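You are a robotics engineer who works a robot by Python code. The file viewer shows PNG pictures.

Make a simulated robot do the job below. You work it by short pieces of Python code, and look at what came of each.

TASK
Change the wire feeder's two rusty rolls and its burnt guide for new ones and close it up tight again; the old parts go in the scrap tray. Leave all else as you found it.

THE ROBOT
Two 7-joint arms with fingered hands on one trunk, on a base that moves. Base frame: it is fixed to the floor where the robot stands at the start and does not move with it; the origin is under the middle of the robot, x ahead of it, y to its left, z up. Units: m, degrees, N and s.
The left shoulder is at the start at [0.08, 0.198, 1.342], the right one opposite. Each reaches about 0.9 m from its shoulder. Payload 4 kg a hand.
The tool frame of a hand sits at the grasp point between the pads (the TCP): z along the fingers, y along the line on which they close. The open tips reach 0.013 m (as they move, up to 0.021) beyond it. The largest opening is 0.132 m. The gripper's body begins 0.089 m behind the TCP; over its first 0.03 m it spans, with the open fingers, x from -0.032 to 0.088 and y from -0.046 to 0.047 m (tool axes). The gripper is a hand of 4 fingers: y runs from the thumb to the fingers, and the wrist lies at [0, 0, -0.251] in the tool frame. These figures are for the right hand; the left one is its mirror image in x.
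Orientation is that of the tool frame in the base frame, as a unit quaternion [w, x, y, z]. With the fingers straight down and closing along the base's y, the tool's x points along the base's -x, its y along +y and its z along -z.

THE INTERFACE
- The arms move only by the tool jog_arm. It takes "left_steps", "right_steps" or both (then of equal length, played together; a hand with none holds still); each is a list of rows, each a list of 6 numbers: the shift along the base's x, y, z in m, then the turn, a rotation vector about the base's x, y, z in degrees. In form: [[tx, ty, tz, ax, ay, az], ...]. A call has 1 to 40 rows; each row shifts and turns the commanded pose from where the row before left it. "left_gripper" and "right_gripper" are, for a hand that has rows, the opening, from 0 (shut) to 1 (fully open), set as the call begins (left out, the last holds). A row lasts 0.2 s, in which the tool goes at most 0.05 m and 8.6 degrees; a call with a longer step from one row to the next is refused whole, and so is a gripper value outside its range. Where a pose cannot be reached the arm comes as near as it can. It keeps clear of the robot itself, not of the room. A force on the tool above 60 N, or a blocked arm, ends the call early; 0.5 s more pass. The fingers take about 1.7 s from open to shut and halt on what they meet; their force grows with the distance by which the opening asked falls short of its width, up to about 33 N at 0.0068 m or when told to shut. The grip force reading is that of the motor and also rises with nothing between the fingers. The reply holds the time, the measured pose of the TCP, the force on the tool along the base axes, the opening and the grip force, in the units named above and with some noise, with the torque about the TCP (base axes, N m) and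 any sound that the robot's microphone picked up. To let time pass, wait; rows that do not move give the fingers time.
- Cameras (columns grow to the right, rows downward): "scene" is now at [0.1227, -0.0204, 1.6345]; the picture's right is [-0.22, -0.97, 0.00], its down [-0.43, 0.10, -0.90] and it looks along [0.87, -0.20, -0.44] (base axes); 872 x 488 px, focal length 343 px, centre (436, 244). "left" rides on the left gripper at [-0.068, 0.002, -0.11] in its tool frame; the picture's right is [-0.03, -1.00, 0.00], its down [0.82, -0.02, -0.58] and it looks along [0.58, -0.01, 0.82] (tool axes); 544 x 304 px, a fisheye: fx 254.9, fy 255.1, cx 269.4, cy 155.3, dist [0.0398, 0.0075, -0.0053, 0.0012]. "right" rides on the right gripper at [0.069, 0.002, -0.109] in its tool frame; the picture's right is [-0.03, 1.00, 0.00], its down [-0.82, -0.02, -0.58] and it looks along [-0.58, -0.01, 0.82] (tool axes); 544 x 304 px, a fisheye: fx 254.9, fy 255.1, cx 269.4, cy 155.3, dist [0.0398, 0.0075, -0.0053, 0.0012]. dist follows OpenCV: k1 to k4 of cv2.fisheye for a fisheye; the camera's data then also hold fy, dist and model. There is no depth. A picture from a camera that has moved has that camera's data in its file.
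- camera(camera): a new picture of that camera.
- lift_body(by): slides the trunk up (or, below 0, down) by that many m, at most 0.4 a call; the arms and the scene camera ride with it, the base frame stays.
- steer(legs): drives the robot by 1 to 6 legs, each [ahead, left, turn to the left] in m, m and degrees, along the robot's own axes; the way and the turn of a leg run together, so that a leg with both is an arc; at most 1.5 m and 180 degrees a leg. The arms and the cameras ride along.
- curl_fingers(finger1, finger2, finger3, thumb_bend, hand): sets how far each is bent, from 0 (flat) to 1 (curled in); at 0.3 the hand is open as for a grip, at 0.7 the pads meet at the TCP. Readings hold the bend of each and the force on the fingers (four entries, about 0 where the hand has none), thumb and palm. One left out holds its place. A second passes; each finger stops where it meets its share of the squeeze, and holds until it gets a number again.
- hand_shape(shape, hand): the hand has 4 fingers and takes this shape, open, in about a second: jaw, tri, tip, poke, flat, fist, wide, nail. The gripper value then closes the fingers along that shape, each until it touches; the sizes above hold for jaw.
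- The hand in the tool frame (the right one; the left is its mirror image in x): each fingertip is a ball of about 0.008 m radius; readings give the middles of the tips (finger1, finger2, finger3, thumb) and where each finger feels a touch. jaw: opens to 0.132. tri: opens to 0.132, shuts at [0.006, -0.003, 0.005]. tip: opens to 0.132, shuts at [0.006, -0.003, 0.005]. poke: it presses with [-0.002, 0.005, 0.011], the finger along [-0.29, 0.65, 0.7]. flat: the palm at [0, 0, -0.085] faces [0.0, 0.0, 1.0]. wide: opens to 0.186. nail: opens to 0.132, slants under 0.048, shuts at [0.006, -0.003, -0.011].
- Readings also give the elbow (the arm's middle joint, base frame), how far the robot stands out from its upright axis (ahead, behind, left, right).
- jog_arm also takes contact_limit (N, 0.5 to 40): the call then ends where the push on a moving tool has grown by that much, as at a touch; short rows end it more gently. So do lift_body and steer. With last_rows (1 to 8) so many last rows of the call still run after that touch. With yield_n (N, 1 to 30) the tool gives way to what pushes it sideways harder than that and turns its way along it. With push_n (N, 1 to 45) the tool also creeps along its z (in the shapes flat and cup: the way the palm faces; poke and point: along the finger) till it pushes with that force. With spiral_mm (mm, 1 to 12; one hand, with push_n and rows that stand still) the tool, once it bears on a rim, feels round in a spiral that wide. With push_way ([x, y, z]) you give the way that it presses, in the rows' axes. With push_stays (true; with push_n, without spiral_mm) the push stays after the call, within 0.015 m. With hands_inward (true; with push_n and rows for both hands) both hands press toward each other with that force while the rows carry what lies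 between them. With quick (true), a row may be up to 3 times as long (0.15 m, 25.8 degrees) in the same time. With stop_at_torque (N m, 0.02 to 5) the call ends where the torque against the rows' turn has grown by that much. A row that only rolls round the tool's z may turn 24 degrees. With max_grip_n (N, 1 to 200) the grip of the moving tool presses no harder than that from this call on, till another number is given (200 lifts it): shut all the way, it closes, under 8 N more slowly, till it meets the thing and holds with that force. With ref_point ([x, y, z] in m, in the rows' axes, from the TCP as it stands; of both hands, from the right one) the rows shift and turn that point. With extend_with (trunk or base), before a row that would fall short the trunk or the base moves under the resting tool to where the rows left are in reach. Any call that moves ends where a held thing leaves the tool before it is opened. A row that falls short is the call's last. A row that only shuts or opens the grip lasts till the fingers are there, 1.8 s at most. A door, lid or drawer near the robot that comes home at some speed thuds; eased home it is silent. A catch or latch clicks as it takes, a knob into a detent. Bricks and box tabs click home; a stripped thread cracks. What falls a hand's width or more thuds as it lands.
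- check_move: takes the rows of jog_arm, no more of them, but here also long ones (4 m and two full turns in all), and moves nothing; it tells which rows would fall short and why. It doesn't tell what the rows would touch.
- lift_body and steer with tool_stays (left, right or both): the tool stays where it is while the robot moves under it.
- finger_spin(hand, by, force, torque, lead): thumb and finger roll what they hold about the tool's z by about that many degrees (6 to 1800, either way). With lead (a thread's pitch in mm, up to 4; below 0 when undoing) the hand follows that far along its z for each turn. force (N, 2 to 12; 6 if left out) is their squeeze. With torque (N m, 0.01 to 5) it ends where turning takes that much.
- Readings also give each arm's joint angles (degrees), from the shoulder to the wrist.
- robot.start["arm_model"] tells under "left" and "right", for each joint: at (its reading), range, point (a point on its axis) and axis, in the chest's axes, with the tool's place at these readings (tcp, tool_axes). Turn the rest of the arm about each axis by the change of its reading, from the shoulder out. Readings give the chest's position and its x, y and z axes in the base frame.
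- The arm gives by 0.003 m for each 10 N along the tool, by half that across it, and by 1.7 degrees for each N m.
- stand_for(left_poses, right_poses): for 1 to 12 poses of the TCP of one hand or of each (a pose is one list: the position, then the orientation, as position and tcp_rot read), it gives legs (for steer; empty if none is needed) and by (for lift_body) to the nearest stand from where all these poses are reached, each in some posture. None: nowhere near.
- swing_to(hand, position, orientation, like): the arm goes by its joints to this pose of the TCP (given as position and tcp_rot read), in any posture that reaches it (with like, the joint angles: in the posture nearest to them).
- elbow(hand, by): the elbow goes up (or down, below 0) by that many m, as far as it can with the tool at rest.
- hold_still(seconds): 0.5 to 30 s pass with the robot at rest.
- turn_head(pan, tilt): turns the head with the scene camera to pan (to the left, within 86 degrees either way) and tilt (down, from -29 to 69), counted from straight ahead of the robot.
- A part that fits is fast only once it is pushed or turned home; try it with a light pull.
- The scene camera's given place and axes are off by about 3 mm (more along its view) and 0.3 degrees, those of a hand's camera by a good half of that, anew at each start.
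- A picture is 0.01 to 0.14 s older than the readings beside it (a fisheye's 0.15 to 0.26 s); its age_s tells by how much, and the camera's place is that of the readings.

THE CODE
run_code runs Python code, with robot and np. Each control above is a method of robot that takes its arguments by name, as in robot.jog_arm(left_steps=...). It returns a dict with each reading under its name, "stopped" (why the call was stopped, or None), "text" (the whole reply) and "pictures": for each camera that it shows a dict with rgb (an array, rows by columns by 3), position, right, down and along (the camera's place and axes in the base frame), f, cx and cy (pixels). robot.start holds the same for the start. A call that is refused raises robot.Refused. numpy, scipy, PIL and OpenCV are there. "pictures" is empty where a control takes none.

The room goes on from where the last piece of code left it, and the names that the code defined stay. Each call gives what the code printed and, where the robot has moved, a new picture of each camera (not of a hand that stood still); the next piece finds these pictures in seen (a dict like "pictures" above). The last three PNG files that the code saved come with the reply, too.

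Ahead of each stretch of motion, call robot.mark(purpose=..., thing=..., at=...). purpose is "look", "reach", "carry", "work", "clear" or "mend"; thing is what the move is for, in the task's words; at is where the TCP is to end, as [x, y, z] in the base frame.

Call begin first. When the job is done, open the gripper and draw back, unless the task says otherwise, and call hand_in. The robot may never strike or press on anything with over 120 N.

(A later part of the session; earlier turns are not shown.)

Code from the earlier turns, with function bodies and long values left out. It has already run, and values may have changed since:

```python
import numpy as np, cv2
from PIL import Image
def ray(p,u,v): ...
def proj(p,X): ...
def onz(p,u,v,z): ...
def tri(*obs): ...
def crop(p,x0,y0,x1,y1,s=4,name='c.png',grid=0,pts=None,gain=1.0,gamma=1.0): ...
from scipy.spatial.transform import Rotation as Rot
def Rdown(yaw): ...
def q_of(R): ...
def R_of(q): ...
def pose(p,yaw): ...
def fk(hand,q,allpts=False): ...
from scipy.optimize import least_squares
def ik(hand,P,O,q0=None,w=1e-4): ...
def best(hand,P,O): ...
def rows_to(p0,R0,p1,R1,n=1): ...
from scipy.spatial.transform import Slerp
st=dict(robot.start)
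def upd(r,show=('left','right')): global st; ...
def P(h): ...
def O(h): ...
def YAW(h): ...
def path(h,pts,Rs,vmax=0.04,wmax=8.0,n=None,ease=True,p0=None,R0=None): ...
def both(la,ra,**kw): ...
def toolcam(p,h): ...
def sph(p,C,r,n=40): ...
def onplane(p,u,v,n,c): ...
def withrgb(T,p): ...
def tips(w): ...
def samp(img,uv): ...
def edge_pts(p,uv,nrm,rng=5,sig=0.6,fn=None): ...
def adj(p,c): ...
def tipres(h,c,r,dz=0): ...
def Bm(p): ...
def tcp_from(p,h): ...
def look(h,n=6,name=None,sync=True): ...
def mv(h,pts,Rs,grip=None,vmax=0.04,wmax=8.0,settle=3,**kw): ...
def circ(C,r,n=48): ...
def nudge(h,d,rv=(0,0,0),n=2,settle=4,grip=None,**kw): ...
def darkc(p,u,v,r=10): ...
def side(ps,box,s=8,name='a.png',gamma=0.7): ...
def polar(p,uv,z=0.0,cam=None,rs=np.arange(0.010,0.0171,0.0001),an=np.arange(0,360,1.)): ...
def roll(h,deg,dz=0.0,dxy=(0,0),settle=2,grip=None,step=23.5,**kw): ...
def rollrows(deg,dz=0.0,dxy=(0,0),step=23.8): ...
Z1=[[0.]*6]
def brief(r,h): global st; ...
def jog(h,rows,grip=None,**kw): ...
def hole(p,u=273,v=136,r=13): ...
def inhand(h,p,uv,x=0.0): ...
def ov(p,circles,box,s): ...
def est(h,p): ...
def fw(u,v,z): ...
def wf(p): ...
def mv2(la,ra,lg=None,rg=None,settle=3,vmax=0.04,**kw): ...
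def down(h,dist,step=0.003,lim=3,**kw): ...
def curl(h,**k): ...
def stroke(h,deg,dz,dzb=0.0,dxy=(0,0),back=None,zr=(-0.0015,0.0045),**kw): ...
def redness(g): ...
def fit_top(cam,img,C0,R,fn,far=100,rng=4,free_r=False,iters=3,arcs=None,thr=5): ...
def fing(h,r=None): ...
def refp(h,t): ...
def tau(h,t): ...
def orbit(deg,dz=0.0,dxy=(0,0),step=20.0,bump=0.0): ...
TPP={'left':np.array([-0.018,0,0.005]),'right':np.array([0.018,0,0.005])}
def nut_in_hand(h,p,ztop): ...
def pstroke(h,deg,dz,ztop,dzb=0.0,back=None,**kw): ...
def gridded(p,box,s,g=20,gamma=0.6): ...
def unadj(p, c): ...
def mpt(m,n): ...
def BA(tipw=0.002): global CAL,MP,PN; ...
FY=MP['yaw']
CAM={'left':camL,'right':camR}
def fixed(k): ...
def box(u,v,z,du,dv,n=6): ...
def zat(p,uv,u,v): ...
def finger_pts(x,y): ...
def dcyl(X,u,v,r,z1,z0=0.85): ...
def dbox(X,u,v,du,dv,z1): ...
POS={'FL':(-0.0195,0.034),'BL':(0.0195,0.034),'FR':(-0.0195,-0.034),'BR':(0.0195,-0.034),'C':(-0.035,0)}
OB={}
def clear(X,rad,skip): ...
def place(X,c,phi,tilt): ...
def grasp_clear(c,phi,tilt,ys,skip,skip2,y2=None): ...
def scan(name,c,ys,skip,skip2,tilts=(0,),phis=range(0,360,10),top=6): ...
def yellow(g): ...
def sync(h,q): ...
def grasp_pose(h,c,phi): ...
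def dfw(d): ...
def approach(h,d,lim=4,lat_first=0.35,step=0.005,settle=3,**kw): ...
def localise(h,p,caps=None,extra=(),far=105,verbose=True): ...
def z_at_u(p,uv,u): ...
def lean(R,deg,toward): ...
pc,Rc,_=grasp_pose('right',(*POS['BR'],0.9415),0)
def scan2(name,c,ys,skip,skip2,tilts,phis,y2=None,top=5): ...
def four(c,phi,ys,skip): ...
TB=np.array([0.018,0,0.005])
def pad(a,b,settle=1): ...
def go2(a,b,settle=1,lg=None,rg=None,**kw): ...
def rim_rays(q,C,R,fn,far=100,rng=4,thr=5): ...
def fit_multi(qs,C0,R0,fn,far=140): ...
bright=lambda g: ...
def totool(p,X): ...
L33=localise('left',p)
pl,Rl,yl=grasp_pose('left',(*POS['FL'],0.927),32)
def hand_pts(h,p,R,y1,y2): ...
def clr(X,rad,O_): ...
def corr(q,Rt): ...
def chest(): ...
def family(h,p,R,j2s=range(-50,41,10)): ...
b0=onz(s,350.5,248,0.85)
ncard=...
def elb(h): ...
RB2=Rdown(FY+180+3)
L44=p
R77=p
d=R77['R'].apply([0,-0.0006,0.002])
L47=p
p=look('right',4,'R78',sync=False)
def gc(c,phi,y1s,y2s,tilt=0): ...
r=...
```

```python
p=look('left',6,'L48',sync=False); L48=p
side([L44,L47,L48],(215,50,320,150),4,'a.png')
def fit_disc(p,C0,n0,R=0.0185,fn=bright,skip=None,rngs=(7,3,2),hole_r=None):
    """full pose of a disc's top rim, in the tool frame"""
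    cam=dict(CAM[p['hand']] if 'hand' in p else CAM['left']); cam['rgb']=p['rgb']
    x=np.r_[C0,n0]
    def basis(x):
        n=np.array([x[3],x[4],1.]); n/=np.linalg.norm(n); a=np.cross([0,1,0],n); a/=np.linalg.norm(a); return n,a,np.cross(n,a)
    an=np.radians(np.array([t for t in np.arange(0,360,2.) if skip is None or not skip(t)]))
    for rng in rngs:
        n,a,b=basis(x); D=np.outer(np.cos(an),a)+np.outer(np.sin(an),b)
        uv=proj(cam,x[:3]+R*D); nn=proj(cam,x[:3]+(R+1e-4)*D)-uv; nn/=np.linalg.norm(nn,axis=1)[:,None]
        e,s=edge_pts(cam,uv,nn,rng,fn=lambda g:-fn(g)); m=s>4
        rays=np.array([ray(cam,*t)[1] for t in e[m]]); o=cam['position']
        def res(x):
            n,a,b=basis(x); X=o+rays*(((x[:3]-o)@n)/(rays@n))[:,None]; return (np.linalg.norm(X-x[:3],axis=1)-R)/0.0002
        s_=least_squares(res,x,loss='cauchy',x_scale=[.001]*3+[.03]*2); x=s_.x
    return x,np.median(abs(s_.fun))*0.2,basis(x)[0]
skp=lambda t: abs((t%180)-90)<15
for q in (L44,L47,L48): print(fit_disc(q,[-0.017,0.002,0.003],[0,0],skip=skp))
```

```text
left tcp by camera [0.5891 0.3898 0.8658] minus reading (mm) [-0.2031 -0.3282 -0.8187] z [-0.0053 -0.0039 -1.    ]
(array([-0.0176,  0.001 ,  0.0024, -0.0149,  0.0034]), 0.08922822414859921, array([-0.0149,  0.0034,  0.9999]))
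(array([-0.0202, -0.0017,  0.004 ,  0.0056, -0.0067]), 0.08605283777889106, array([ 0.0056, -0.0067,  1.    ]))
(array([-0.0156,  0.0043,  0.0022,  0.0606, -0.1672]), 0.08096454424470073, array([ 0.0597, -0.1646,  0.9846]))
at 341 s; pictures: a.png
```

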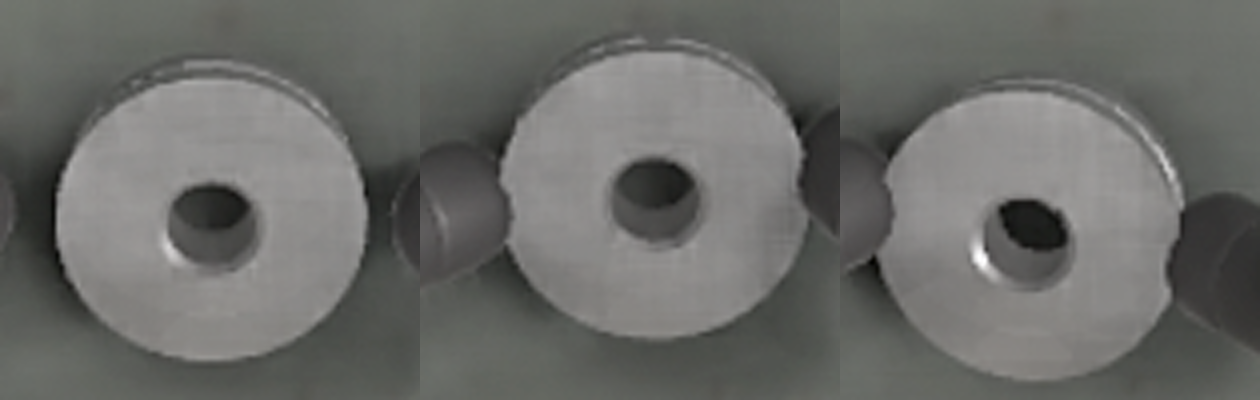

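```python
robot.mark(purpose='carry',thing='second new roll',at=list(map(float,pl)))
a=[[0,0,0.003,0,0,0]]*2+[[0,0,0.007,0,0,0]]*4+Z1
r=robot.jog_arm(left_steps=a,right_steps=a); brief(r,'left'); brief(r,'right'); fing('left',r); fing('right',r); elb('left')
p=look('left',6,'L49',sync=False); L49=p
print(fit_disc(p,[-0.0156,0.004,0.002],[0.06,-0.16],skip=skp)); side([L48,L49],(215,50,320,150),5,'a.png')
```

```text
t 342.5 p [0.5916, 0.3894, 0.9017] F [0.8, -0.7, -0.7] T [0.03, -0.03, -0.03] w 0.0326 gf 8.3 j7 -6.2 ['stops so far: 1']
t 342.5 p [0.7577, -0.2805, 0.8994] F [-0.2, -1.0, -0.6] T [-0.01, 0.03, -0.01] w 0.0117 gf 27.9 j7 40.3 ['stops so far: 1']
    [[-0.018, 0.0283, 0.0079], [0.018, 0.0737, 0.0051], [0.0182, -0.0738, 0.0063], [-0.0144, -0.019, 0.0012]] [8.7, 0.0, 0.0, 0.0, 8.5, 0.1] ['left_touch: [[-0.0181, 0.0226, 0.0069], -, -, [-0.0152, -0.0128, 0.0028]]']
    [[0.0181, 0.0166, 0.0034], [-0.0171, 0.0049, 0.0039], [-0.0177, -0.0052, 0.0036], [0.0182, -0.0148, 0.0042]] [25.7, 0.0, 0.1, 0.0, 25.8, 0.0] ['right_touch: [[0.0193, 0.0111, 0.0043], -, -, [0.0193, -0.0101, 0.0046]]']
   q [51.9, -5.7, 26.8, 83.2, 131.8, 131.6, -6.2] link end [ 0.067  0.184 -0.167] elbow [ 0.126  0.258 -0.31 ] chest z 1.4245
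left tcp by camera [0.5916 0.3898 0.9018] minus reading (mm) [0.0465 0.4318 0.0821] z [-0.002   0.0009 -1.    ]
(array([-0.0156,  0.0054,  0.0028,  0.1077, -0.2059]), 0.08172873332292115, array([ 0.1049, -0.2006,  0.9741]))
at 343 s; pictures: scene, right, left, a.png
```

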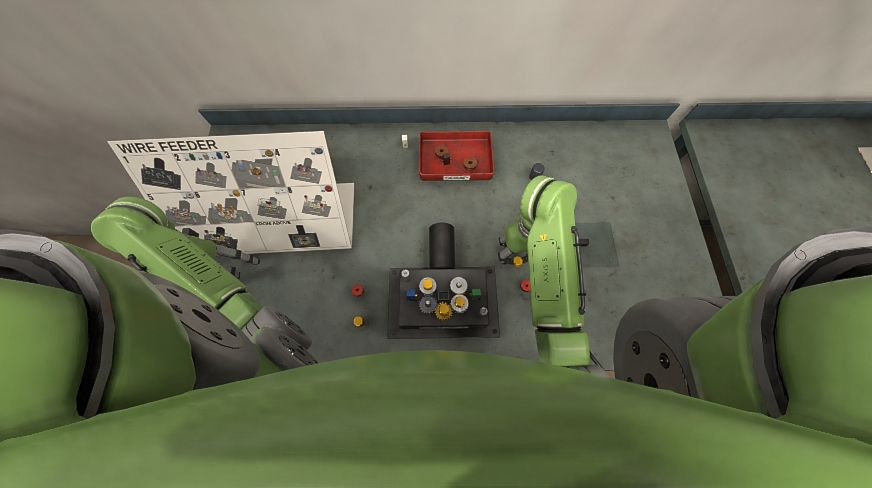

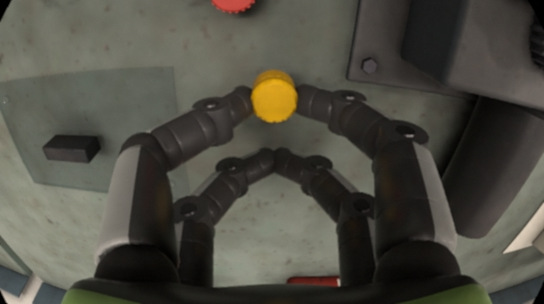

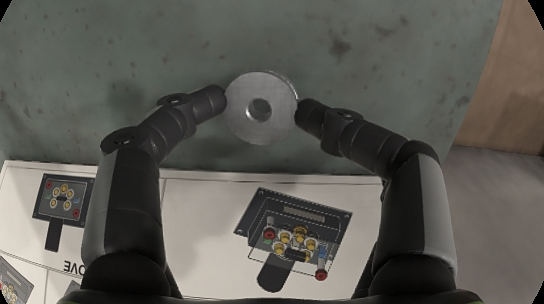

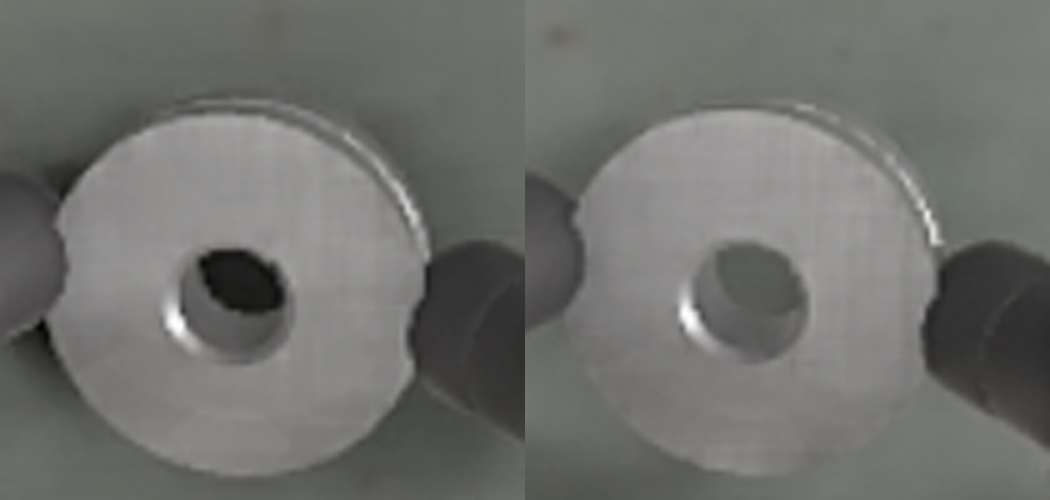

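```python
crop(L33,180,0,420,220,5,'a.png',grid=20,gamma=0.6,pts=proj(L33,box(0,0,0.91,0.06,0.105,21)))
xr,_,nr=fit_disc(L49,[-0.0156,0.004,0.002],[0.06,-0.16],skip=skp)
def level(R0,n):
    nw=R0.apply(n); ax=np.cross(nw,[0,0,-1]); return Rot.from_rotvec(ax/np.linalg.norm(ax)*np.arcsin(np.linalg.norm(ax)))*R0
def pts_actual(h,p,R,tips):
    Xs=[];rs=[]
    for t in tips:
        X,rad=finger_pts(t[0],t[1]); w=np.r_[np.linspace(1,0.6,7),np.linspace(0.6,0.3,7)]; X[:,2]+=w*(t[2]-0.005); Xs.append(X); rs.append(np.maximum(rad,0.009))
    return [(np.array([wf(a) for a in p+R.apply(X)]),r_) for X,r_ in zip(Xs,rs)]
O1={k:v for k,v in OB.items() if k not in ('capFL','guide','tubeguide','rollFL','pinFL')}; O1['deck']=(dbox,(0,0,0.06,0.105,0.91))
tips_=np.array(st['left_fingertips']); tips_o=tips_.copy(); tips_o[0]=[-0.018,0.034,0.006]; tips_o[3]=[-0.018,-0.027,0.005]
for ztop in (0.9306,0.936):
  for phi in (20,26,32,38,44):
    R=level(Rdown(FY+180+phi),nr); p_=fw(*POS['FL'],ztop)-R.apply(xr[:3])
    print(ztop,phi,[(round(c[0]*1000,1),c[1]) for c in [clr(X,r_,O1) for X,r_ in pts_actual('left',p_,R,tips_)]],[(round(c[0]*1000,1),c[1]) for c in [clr(X,r_,O1) for X,r_ in pts_actual('left',p_,R,tips_o[[0,3]])]])
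```

```text
0.9306 20 [(3.5, 'gearFL'), (-0.2, 'rollBR'), (3.0, 'deck'), (0.6, 'gearFL')] [(4.1, 'capC'), (3.0, 'gearFL')]
0.9306 26 [(3.5, 'gearFL'), (5.0, 'rollBR'), (3.0, 'deck'), (0.6, 'gearFL')] [(7.1, 'capC'), (3.0, 'gearFL')]
0.9306 32 [(3.5, 'gearFL'), (12.0, 'rollBR'), (2.1, 'deck'), (0.6, 'gearFL')] [(8.3, 'gearFL'), (3.0, 'gearFL')]
0.9306 38 [(3.5, 'gearFL'), (17.1, 'rollBL'), (0.2, 'deck'), (0.6, 'gearFL')] [(5.7, 'rollBL'), (3.0, 'gearFL')]
0.9306 44 [(2.9, 'rollBL'), (14.5, 'rollBL'), (-2.4, 'deck'), (0.6, 'gearFL')] [(2.8, 'rollBL'), (3.0, 'gearFL')]
0.936 20 [(4.0, 'capC'), (2.8, 'capBR'), (3.4, 'deck'), (5.6, 'gearFL')] [(4.1, 'capC'), (5.6, 'gearFL')]
0.936 26 [(6.4, 'capC'), (8.7, 'rollBR'), (3.4, 'deck'), (5.6, 'gearFL')] [(7.1, 'capC'), (5.6, 'gearFL')]
0.936 32 [(8.6, 'rollBL'), (14.5, 'rollBR'), (2.5, 'deck'), (5.6, 'gearFL')] [(10.1, 'capC'), (5.6, 'gearFL')]
0.936 38 [(6.3, 'rollBL'), (19.2, 'rollBL'), (0.8, 'deck'), (5.6, 'gearFL')] [(7.7, 'rollBL'), (5.6, 'gearFL')]
0.936 44 [(4.0, 'rollBL'), (16.8, 'rollBL'), (-1.7, 'deck'), (5.6, 'gearFL')] [(5.2, 'rollBL'), (5.6, 'gearFL')]
at 343 s; pictures: a.png
```

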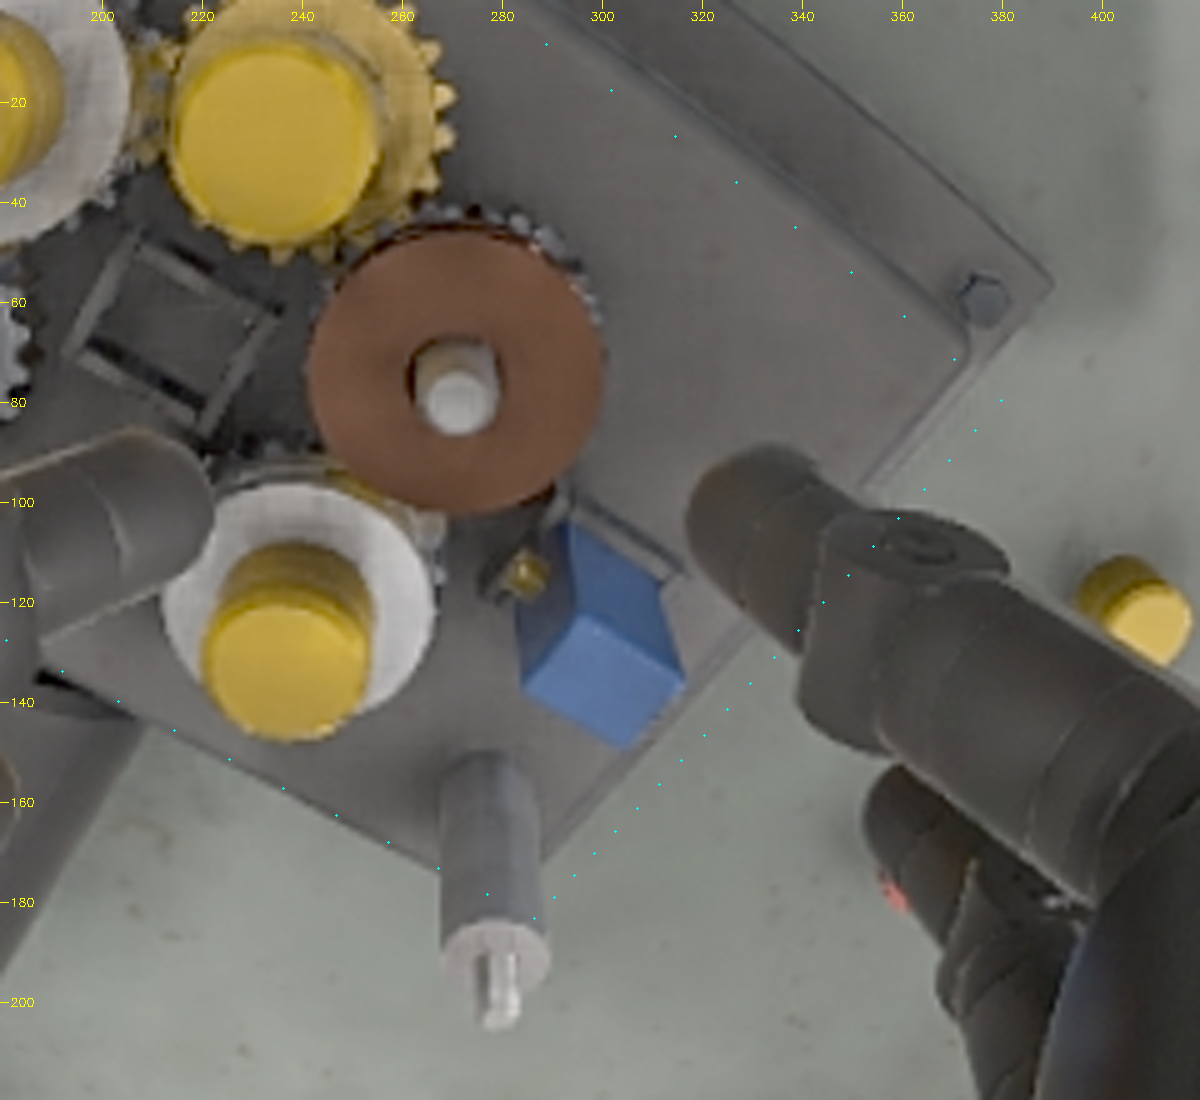

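```python
OB['deck']=(dbox,(0,0,0.062,0.10,0.91))
RI=level(Rdown(FY+180+30),nr); pI=fw(*POS['FL'],0.9306)-RI.apply(xr[:3]); print(wf(pI))
sync('left',L49)
Rm=Slerp([0,1],Rot.concatenate([RB2,RI]))
a=path('left',[fw(0.092,0.40,0.915),fw(0.10,0.27,0.935),fw(0.08,0.17,0.985),fw(0.035,0.09,1.0),pI+[0,0,0.045]],[RB2,RB2,Rm(0.25),Rm(0.8),RI],vmax=0.018)
print(len(a)); print(robot.check_move(left_steps=a+Z1*2)['text'])
```

```text
[-0.0087  0.0468  0.9306]
31
every row is in reach
left fingertips at the last pose, as now bent (base frame): [[0.608, -0.118, 0.974], [0.664, -0.127, 0.982], [0.568, -0.02, 0.952], [0.58, -0.08, 0.97]]
at 343 s; pictures: scene
```

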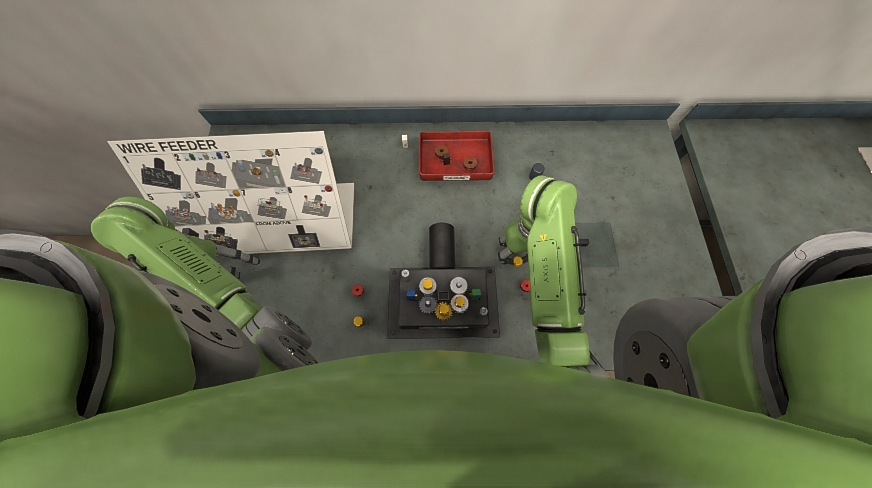

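```python
def sweep(h,rows,tips,O_,card=True,extra=None):
    p_=P(h).copy(); R=O(h); best_=(9,None,None)
    for i,row in enumerate(rows):
        for k in range(3):
            p_=p_+np.array(row[:3])/3; R=Rot.from_rotvec(np.radians(row[3:])/3)*R
            L=pts_actual(h,p_,R,tips)
            if extra is not None: L.append((np.array([wf(a) for a in p_+R.apply(extra)]),np.zeros(len(extra))))
            for X,r_ in L:
                c=clr(X,r_,O_)
                if c[0]<best_[0]: best_=(round(c[0],4),c[1],i)
                if card and (X[:,1]>0.21).any():
                    d=(abs(np.array([(fw(*x)-b0)@ncard for x in X[X[:,1]>0.21]]))-0.009).min()
                    if d<best_[0]: best_=(round(d,4),'card',i)
    return best_
print(sweep('left',a,tips_,O1,extra=circ(xr[:3]+nr*0.012,0.0185,12)+[0,0,0.004]))
robot.mark(purpose='carry',thing='second new roll',at=list(map(float,pI)))
r=jog('left',a+Z1*2); fing('left',r); elb('left')
p=look('left',6,'L50',sync=False); L50=localise('left',p); crop(p,130,0,410,210,4,'a.png',grid=50)
print(fit_disc(p,xr[:3],xr[3:],skip=skp,rngs=(3,2,2)))
```

```text
(0.0157, 'capBL', 30)
t 349.2 p [0.6039, -0.0839, 0.9747] F [-0.21, -0.02, -1.22] T [0.0, 0.0, 0.02] w 0.0322 gf 9.3 j7 108.7 ['stops so far: 1']
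    [[-0.018, 0.0283, 0.0079], [0.018, 0.0737, 0.0051], [0.0182, -0.0738, 0.0063], [-0.0144, -0.019, 0.0012]] [8.6, 0.0, 0.1, 0.0, 8.6, 0.1] ['left_touch: [[-0.0185, 0.0232, 0.0073], -, -, [-0.0148, -0.013, 0.0033]]']
   q [-34.7, -36.4, 24.6, 126.4, 140.4, 135.0, 108.7] link end [-0.004  0.254 -0.135] elbow [-0.003  0.254 -0.307] chest z 1.4337
left tcp by camera [ 0.6032 -0.0852  0.9754] minus reading (mm) [-0.6996 -1.3396  0.6935] z [ 0.0512 -0.2218 -0.9737]
  localised: n 132 median px 0.29 shift mm [ 0.2  0.9 -1.5] tcp (u,v,z) [-0.0091  0.0461  0.9739] tilt [ 0.051  -0.2204 -0.9741]
(array([-0.0156,  0.0054,  0.0027,  0.0969, -0.2031]), 0.09022435625121936, array([ 0.0946, -0.1981,  0.9756]))
at 349 s; pictures: scene, left, a.png
```

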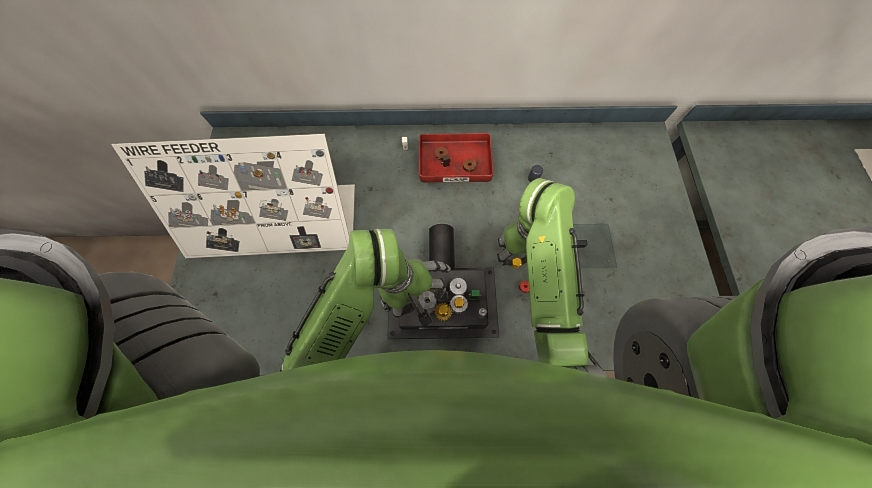

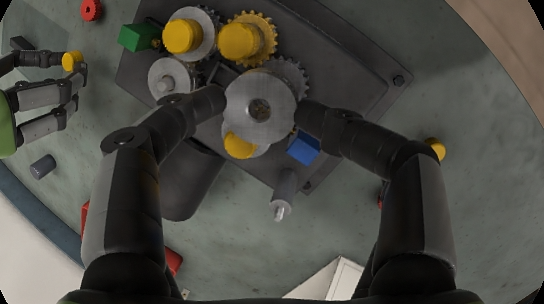

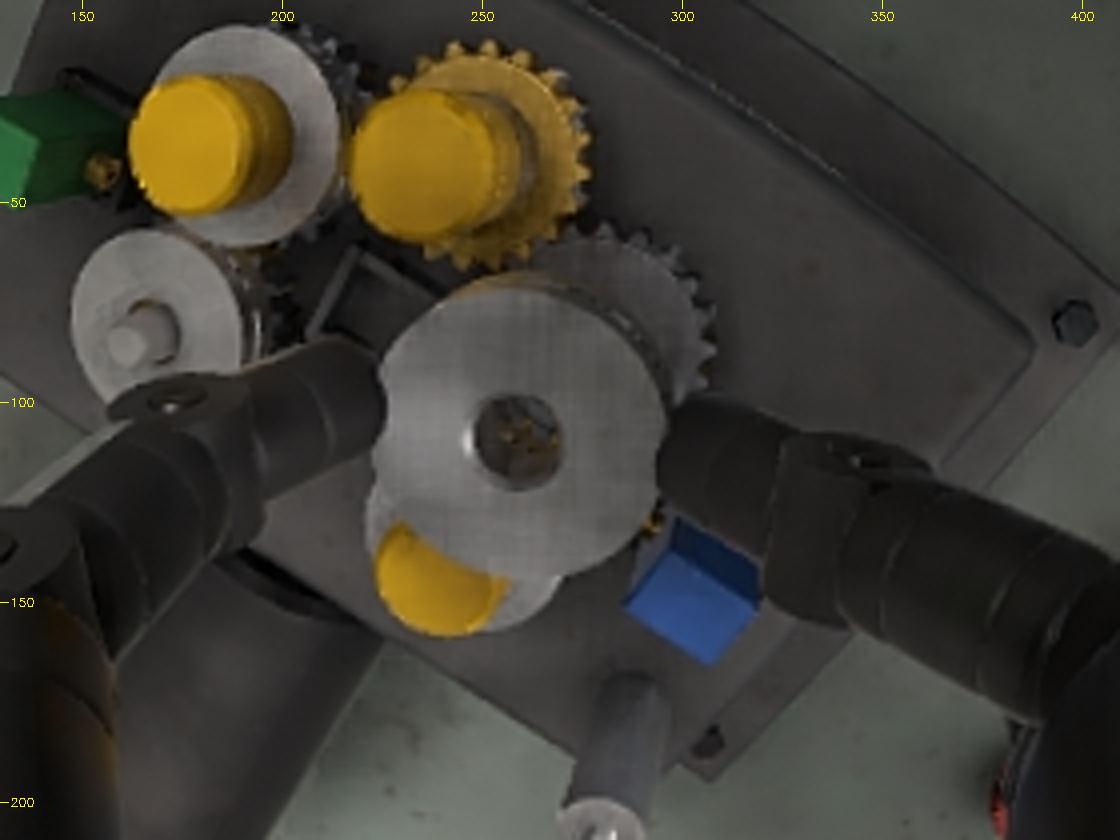

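```python
HBL=xr[:3]+nr*0.012
print('hole bottom',wf(L50['tcp']+L50['R'].apply(HBL)))
d=fw(*POS['FL'],0.947)-(L50['tcp']+L50['R'].apply(HBL))
r=jog('left',[list(map(float,np.r_[d/3,0,0,0]))]*3+Z1*2); fing('left',r)
p=look('left',6,'L51',sync=False); L51=localise('left',p); crop(p,130,0,410,210,4,'a.png',grid=50)
x_,_,n_=fit_disc(p,xr[:3],xr[3:],skip=skp,rngs=(3,2,2)); print(x_)
print('hole bottom',wf(L51['tcp']+L51['R'].apply(HBL)))
```

```text
hole bottom [-0.02    0.0333  0.9619]
t 350.3 p [0.602, -0.0837, 0.9612] F [0.35, -0.12, -1.2] T [-0.02, -0.01, 0.02] w 0.0322 gf 8.4 j7 110.2 ['stops so far: 1']
    [[-0.018, 0.0283, 0.0079], [0.018, 0.0737, 0.0051], [0.0182, -0.0738, 0.0063], [-0.0144, -0.019, 0.0012]] [8.6, 0.1, 0.1, 0.0, 8.6, 0.0] ['left_touch: [[-0.0185, 0.0235, 0.0077], -, -, [-0.0148, -0.0132, 0.0031]]']
left tcp by camera [ 0.602  -0.0845  0.9592] minus reading (mm) [ 0.0146 -0.8429 -1.9649] z [ 0.0482 -0.222  -0.9738]
  localised: n 140 median px 0.21 shift mm [-0.3  1.1 -1.2] tcp (u,v,z) [-0.0106  0.0473  0.9581] tilt [ 0.0479 -0.2209 -0.9741]
[-0.0156  0.0054  0.0027  0.0925 -0.1891]
hole bottom [-0.0215  0.0345  0.9461]
at 350 s; pictures: scene, left, a.png
```

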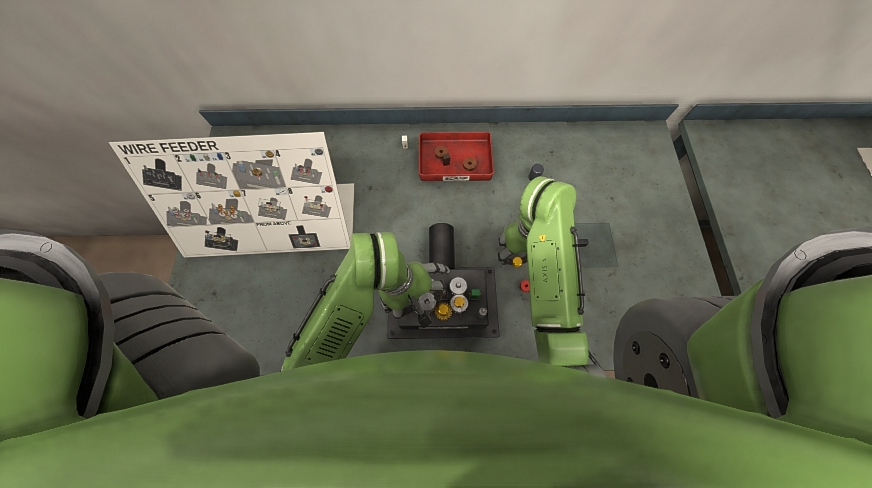

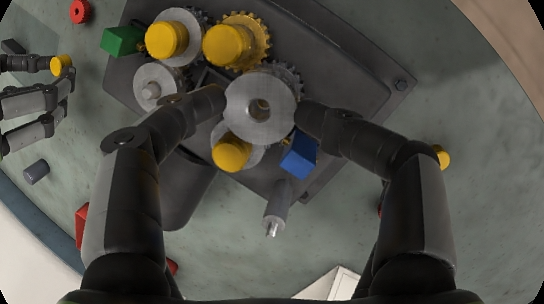

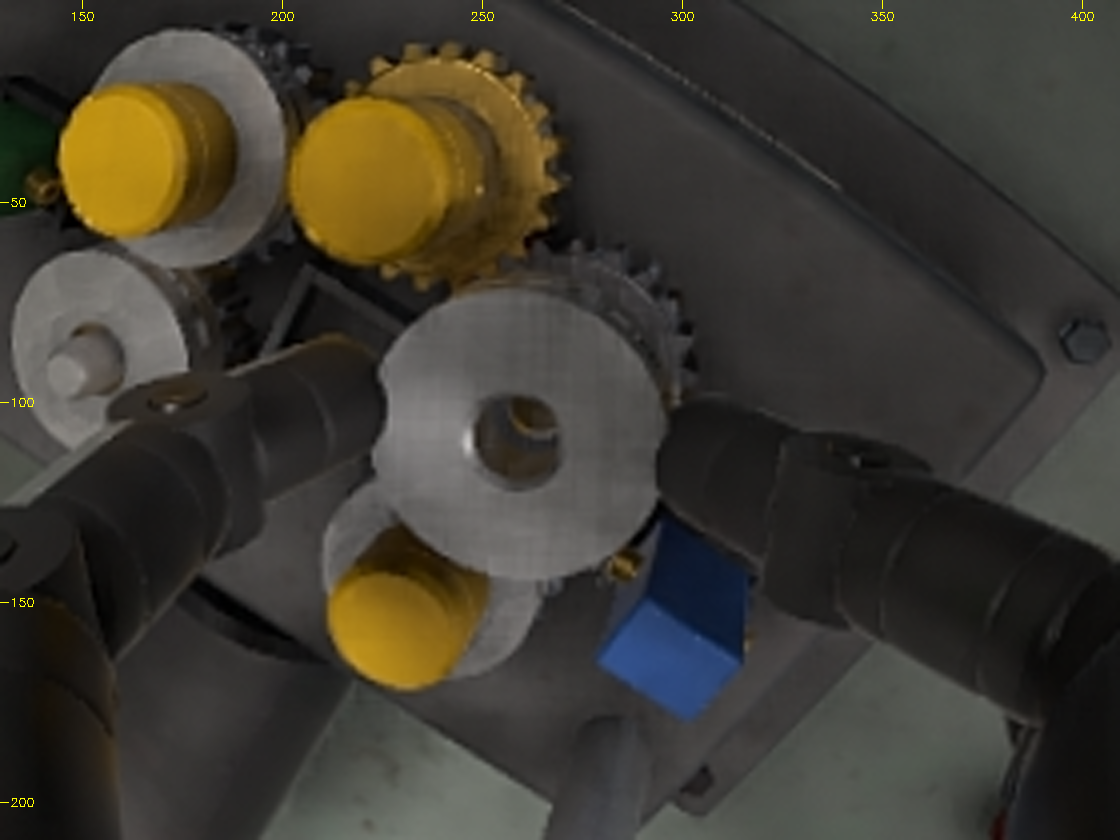

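```python
q=L51
hb=q['tcp']+q['R'].apply(HBL)
def pin_ov(q,k):
    return [(proj(q,circ(fw(*POS[k],0.9425),0.0037,24)),(255,0,0)),(proj(q,circ(fw(*POS[k],0.939),0.005,24)),(255,255,0))]
im=ov(q,[(proj(q,circ(hb,0.0055,24)),(0,255,255))]+pin_ov(q,'FL'),(235,85,285,135),14)
im2=ov(q,pin_ov(q,'BR'),(125,65,175,115),14)
Image.fromarray(np.hstack([im,im2])).save('a.png')
```

```text
at 350 s; pictures: a.png
```

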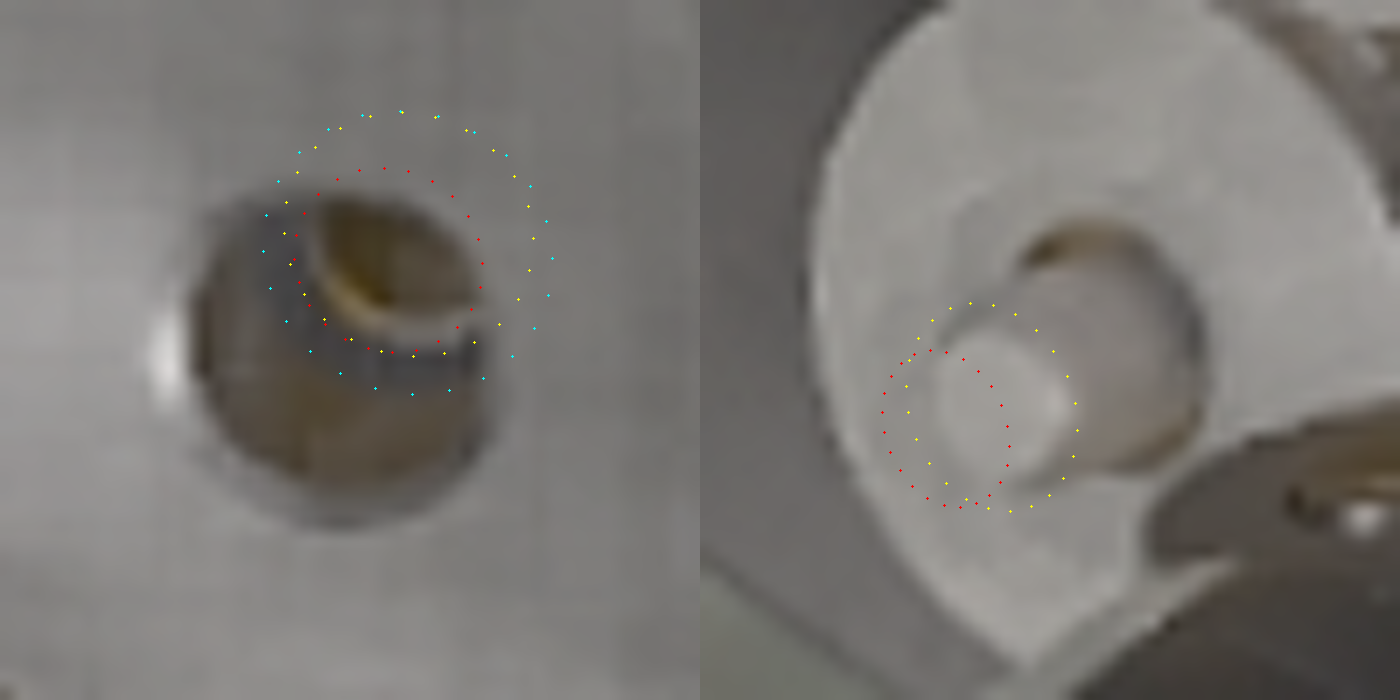

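```python
d=fw(*POS['FL'],0.9435)-hb
r=jog('left',[list(map(float,np.r_[d,0,0,0]))]+Z1*2)
p=look('left',5,'L52',sync=False); L52=localise('left',p)
hb=L52['tcp']+L52['R'].apply(HBL); print('hole bottom',wf(hb))
d=fw(*POS['FL'],0.9435)-hb
if np.linalg.norm(d[:2])<0.0016:
    rows=[[float(d[0]),float(d[1]),-0.001,0,0,0]]+[[0,0,-0.002,0,0,0]]*4+[[0,0,-0.0025,0,0,0]]*6
    r=jog('left',rows,contact_limit=3); fing('left',r)
    p=look('left',5,'L53',sync=False); L53=localise('left',p); print('hole bottom',wf(L53['tcp']+L53['R'].apply(HBL)))
crop(p,130,0,410,210,4,'a.png',grid=50)
```

```text
t 351.1 p [0.6045, -0.0836, 0.9577] F [0.4, -0.2, -1.19] T [0.02, -0.02, 0.0] w 0.0322 gf 8.5 j7 110.3 ['stops so far: 1']
left tcp by camera [ 0.6035 -0.0838  0.9565] minus reading (mm) [-1.0229 -0.1949 -1.1607] z [ 0.051  -0.2205 -0.9741]
  localised: n 137 median px 0.29 shift mm [ 1.   0.7 -0.6] tcp (u,v,z) [-0.0078  0.0471  0.9559] tilt [ 0.0517 -0.2199 -0.9742]
hole bottom [-0.0187  0.0343  0.9439]
t 353.6 p [0.6037, -0.0841, 0.9394] F [-0.1, 0.8, -1.5] T [0.01, -0.02, 0.0] w 0.0322 gf 8.4 j7 113.2 ['stops so far: 1', "stopped in row 10 (left hand): the force on the tool changed by as much as was asked; the commanded pose now lies on the row's line, as far along as the tool got"]
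    [[-0.018, 0.0283, 0.0079], [0.018, 0.0737, 0.0051], [0.0182, -0.0738, 0.0063], [-0.0144, -0.019, 0.0012]] [8.3, 0.0, 0.1, 0.0, 8.9, 0.0] ['left_touch: [[-0.0174, 0.0228, 0.0066], -, -, [-0.0151, -0.0133, 0.0025]]']
left tcp by camera [ 0.6037 -0.0842  0.937 ] minus reading (mm) [-0.0419 -0.0847 -2.366 ] z [ 0.0497 -0.221  -0.974 ]
  localised: n 143 median px 0.31 shift mm [ 0.6  0.5 -0.2] tcp (u,v,z) [-0.0082  0.0466  0.9368] tilt [ 0.0502 -0.2201 -0.9742]
hole bottom [-0.019   0.0338  0.9248]
at 354 s; pictures: scene, left, a.png
```

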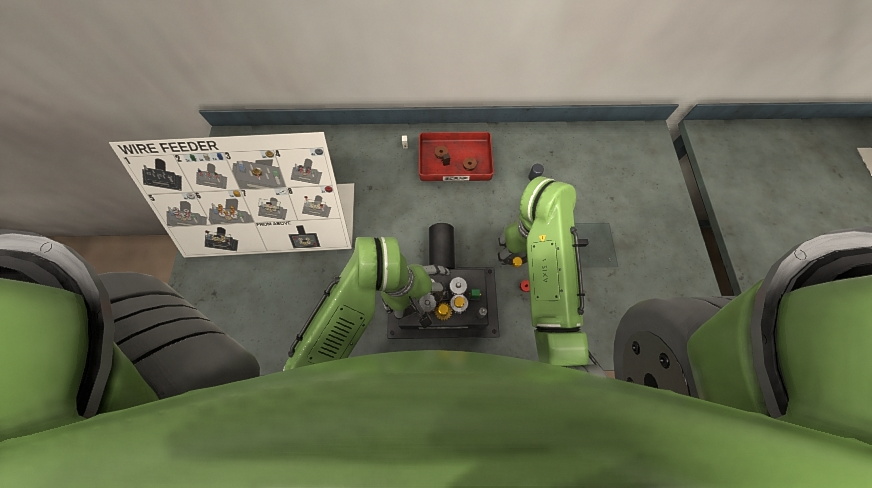

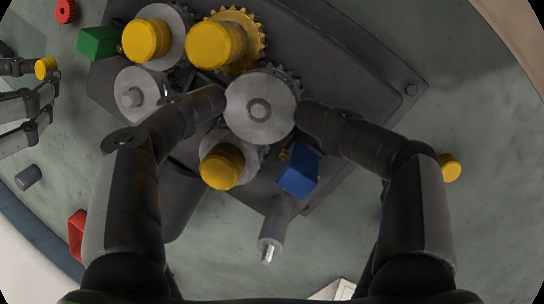

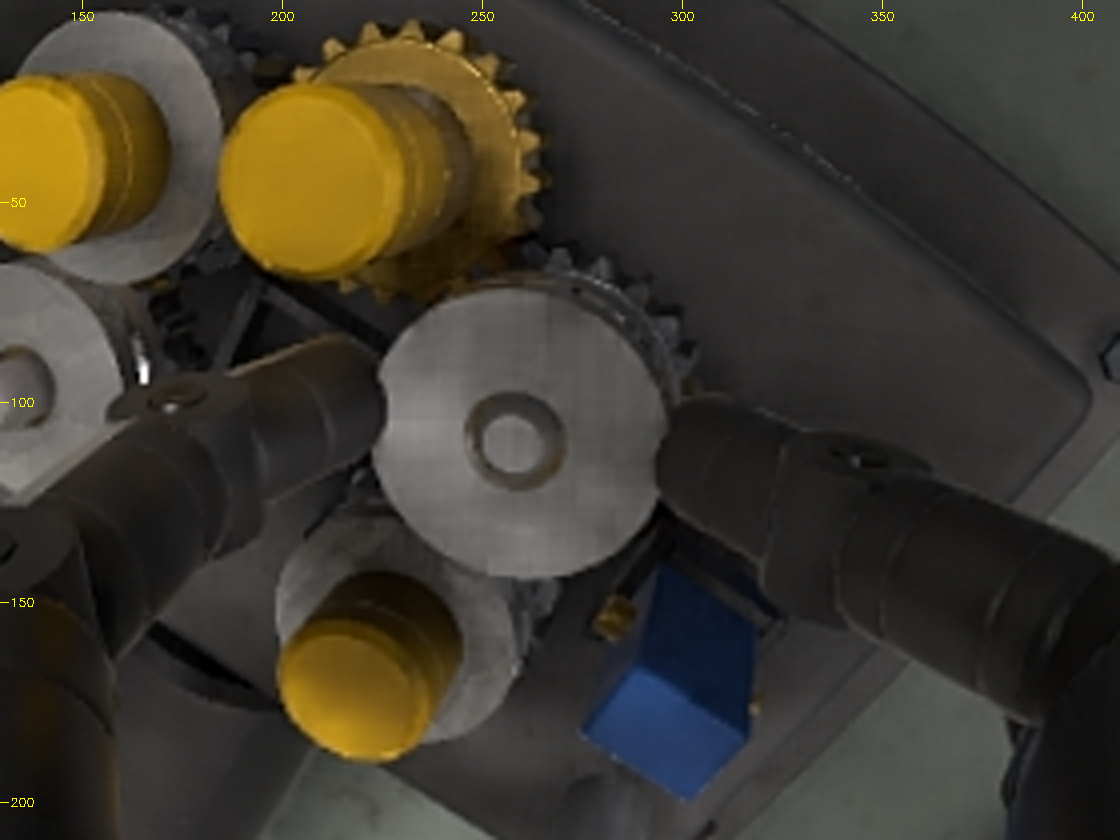

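```python
r=jog('left',[[0,0,-0.0022,0,0,0]]*2+Z1,contact_limit=5); fing('left',r)
robot.mark(purpose='clear',thing='second new roll',at=list(map(float,pI+[0,0,0.05])))
r=curl('left',finger1=0.545,thumb_bend=0.55)
p=look('left',5,'L54',sync=False); L54=localise('left',p); crop(p,130,0,410,210,4,'a.png',grid=50)
x_,sd,n_=fit_disc(p,totool(L54,fw(*POS['FL'],0.9306)),xr[3:],rngs=(4,2,2)); print(wf(L54['tcp']+L54['R'].apply(x_[:3])),L54['R'].apply(n_),sd)
```

```text
t 354.4 p [0.6034, -0.0832, 0.9358] F [0.3, 0.2, -0.1] T [-0.02, -0.03, -0.06] w 0.0322 gf 8.4 j7 114.0 ['stops so far: 1']
    [[-0.018, 0.0283, 0.0079], [0.018, 0.0737, 0.0051], [0.0182, -0.0738, 0.0063], [-0.0144, -0.019, 0.0012]] [8.2, 0.0, 0.0, 0.0, 9.3, 0.0] ['left_touch: [[-0.0176, 0.0232, 0.0068], -, -, [-0.0153, -0.013, 0.0022]]']
t 355.5 p [0.603, -0.085, 0.9346] F [0.17, 0.03, -0.13] T [-0.02, 0.01, 0.0] w 0.0515 gf 0.0 j7 114.3 ['stops so far: 1']
    [[-0.0175, 0.0339, 0.0064], [0.018, 0.0737, 0.0051], [0.0182, -0.0738, 0.0063], [-0.018, -0.0315, 0.0048]] [0.54, 0.3, 0.29, 0.55] [0.0, 0.0, 0.0, 0.0, 0.1, 0.0] []
left tcp by camera [ 0.6035 -0.0845  0.934 ] minus reading (mm) [ 0.5023  0.4587 -0.5875] z [ 0.0514 -0.2211 -0.9739]
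  localised: n 140 median px 0.32 shift mm [-0.6 -0.  -1.4] tcp (u,v,z) [-0.0096  0.046   0.9326] tilt [ 0.0506 -0.2206 -0.974 ]
[-0.0196  0.0341  0.9303] [-0.0049 -0.0161 -0.9999] 0.08765786277764066
at 356 s; pictures: scene, left, a.png
```

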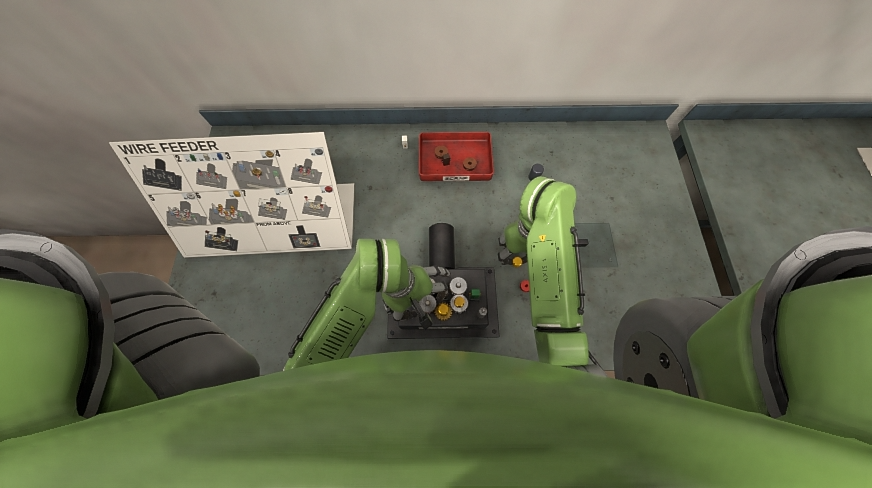

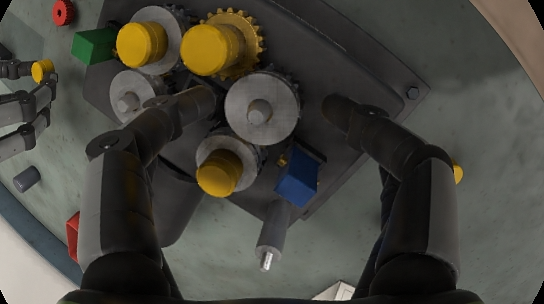

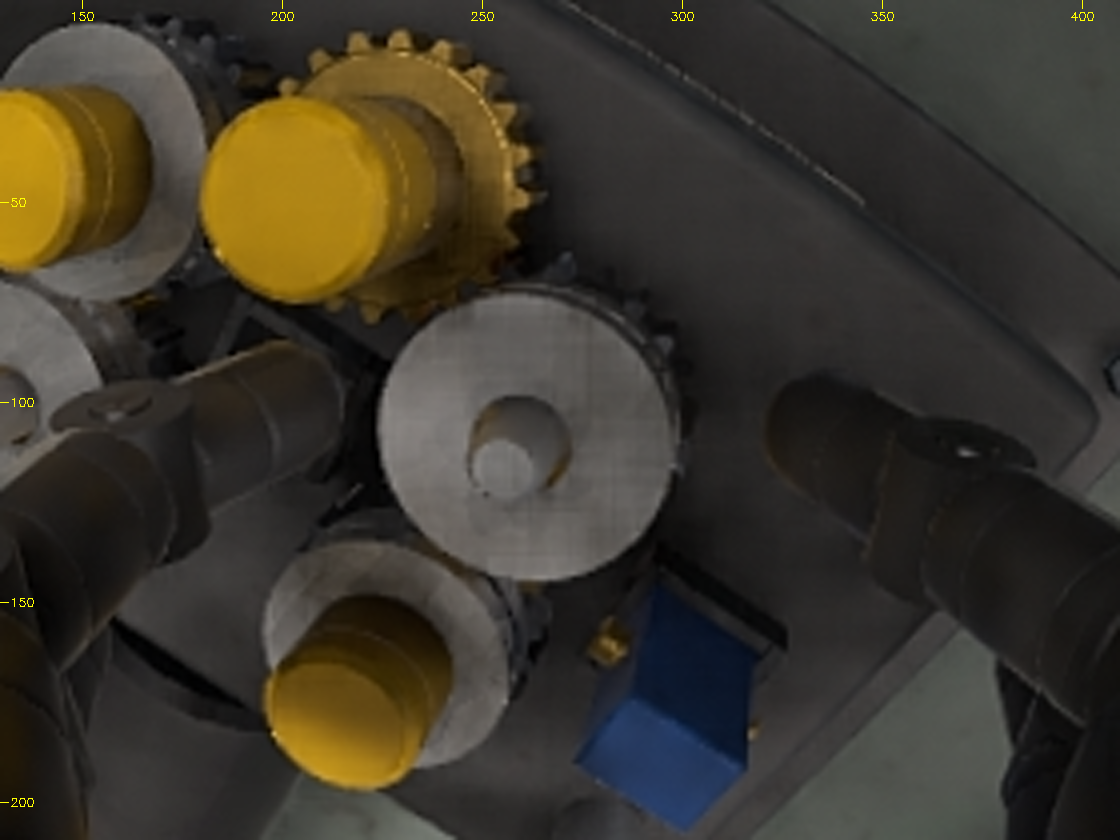

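```python
sync('left',L54)
pR=look('right',6,'R79',sync=False); R79=pR; pR['hand']='right'
C,R_,sd,n=fit_top(pR,pR['rgb'],pR['tcp']+pR['R'].apply([0.0195,0,-0.002]),0.0113,yellow,far=60,free_r=True); print('cap top in tool',totool(pR,C),R_,sd)
Rk=Rdown(155); pk=fw(-0.0435,0.1949,0.861)-Rk.apply(TB)
a=path('left',[P('left')+[0,0,0.05],fw(-0.035,0.115,0.992),fw(-0.052,0.18,0.955),pk+[0,0,0.045]],[O('left'),Rdown(195),Rdown(168),Rk],vmax=0.022)
pcs=fw(*POS['BR'],0.942)-Rc.apply([0.0195,0,0.005])
b=path('right',[fw(0.10,-0.165,0.965),fw(0.07,-0.10,0.985),pcs+[0,0,0.028]],[O('right'),Rc,Rc],vmax=0.02)
b=Z1*max(0,len(a)-len(b))+b
print(len(a),len(b),sweep('left',a,np.array(st['left_fingertips']),O1,card=False))
a_,b_=pad(a,b,2); print(robot.check_move(left_steps=a_,right_steps=b_)['text'])
```

```text
right tcp by camera [ 0.7579 -0.2814  0.8972] minus reading (mm) [ 2.1159  0.3601 -2.0736] z [-0.0034 -0.0022 -1.    ]
cap top in tool [ 0.0196  0.0008 -0.002 ] 0.010599835749960172 0.1460273774625711
14 14 (0.0021, 'deck', 0)
every row is in reach
left fingertips at the last pose, as now bent (base frame): [[0.496, 0.04, 0.907], [0.512, -0.01, 0.909], [0.574, 0.123, 0.907], [0.523, 0.1, 0.908]]
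right fingertips at the last pose, as now bent (base frame): [[0.646, -0.141, 0.97], [0.684, -0.145, 0.97], [0.686, -0.155, 0.97], [0.652, -0.171, 0.97]]
at 356 s; pictures: scene
```

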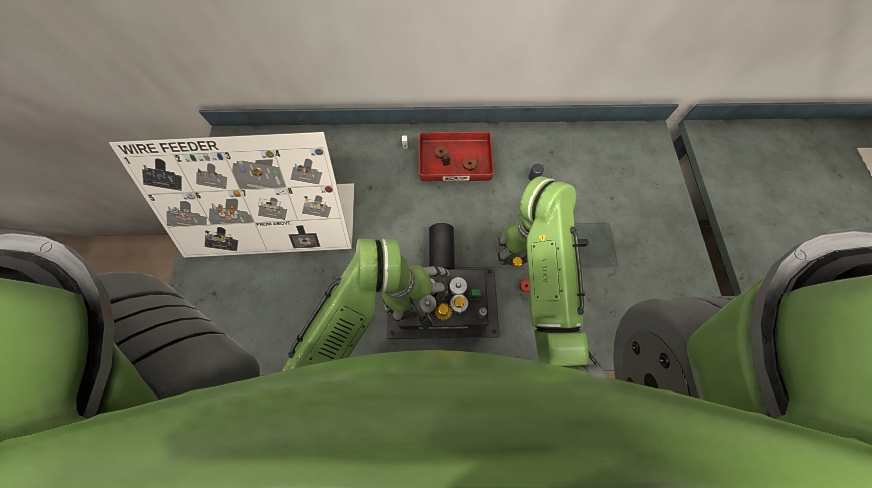

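```python
robot.mark(purpose='carry',thing='cap of the back right roll',at=list(map(float,pcs)))
r=go2(a,b,settle=2); elb('left'); elb('right')
p=look('left',4,'L55',sync=False); L55=p; crop(p,100,0,440,240,3,'a.png',grid=50)
p=look('right',6,'R80',sync=False); R80=localise('right',p); crop(p,150,0,390,240,4,'b.png',grid=50)
```

```text
t 359.6 p [0.5281, 0.0629, 0.9122] F [0.23, 0.03, 0.15] T [-0.03, 0.01, -0.03] w 0.052 gf 0.1 j7 18.0 ['stops so far: 1']
t 359.6 p [0.6667, -0.1556, 0.975] F [0.11, 0.15, -0.23] T [-0.04, 0.02, -0.03] w 0.0115 gf 27.9 j7 61.0 ['stops so far: 1']
   q [-4.2, -56.8, 27.5, 126.5, 138.8, 120.4, 18.0] link end [-0.063  0.208 -0.092] elbow [-0.113  0.212 -0.256] chest z 1.4171
   q [-34.6, -40.4, 54.4, 99.9, 116.9, 151.5, 61.0] link end [-0.012 -0.259 -0.128] elbow [ 0.051 -0.216 -0.282] chest z 1.4171
left tcp by camera [0.5286 0.0638 0.9121] minus reading (mm) [ 0.5367  0.9112 -0.0585] z [-0.0016 -0.0016 -1.    ]
right tcp by camera [ 0.6673 -0.1551  0.9751] minus reading (mm) [0.6023 0.4591 0.0573] z [-0.0055 -0.0058 -1.    ]
  localised: n 88 median px 0.29 shift mm [-0.  -0.3 -1.1] tcp (u,v,z) [ 0.0401 -0.0358  0.9739] tilt [-0.0058 -0.0066 -1.    ]
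at 360 s; pictures: scene, right, left, a.png, b.png
```

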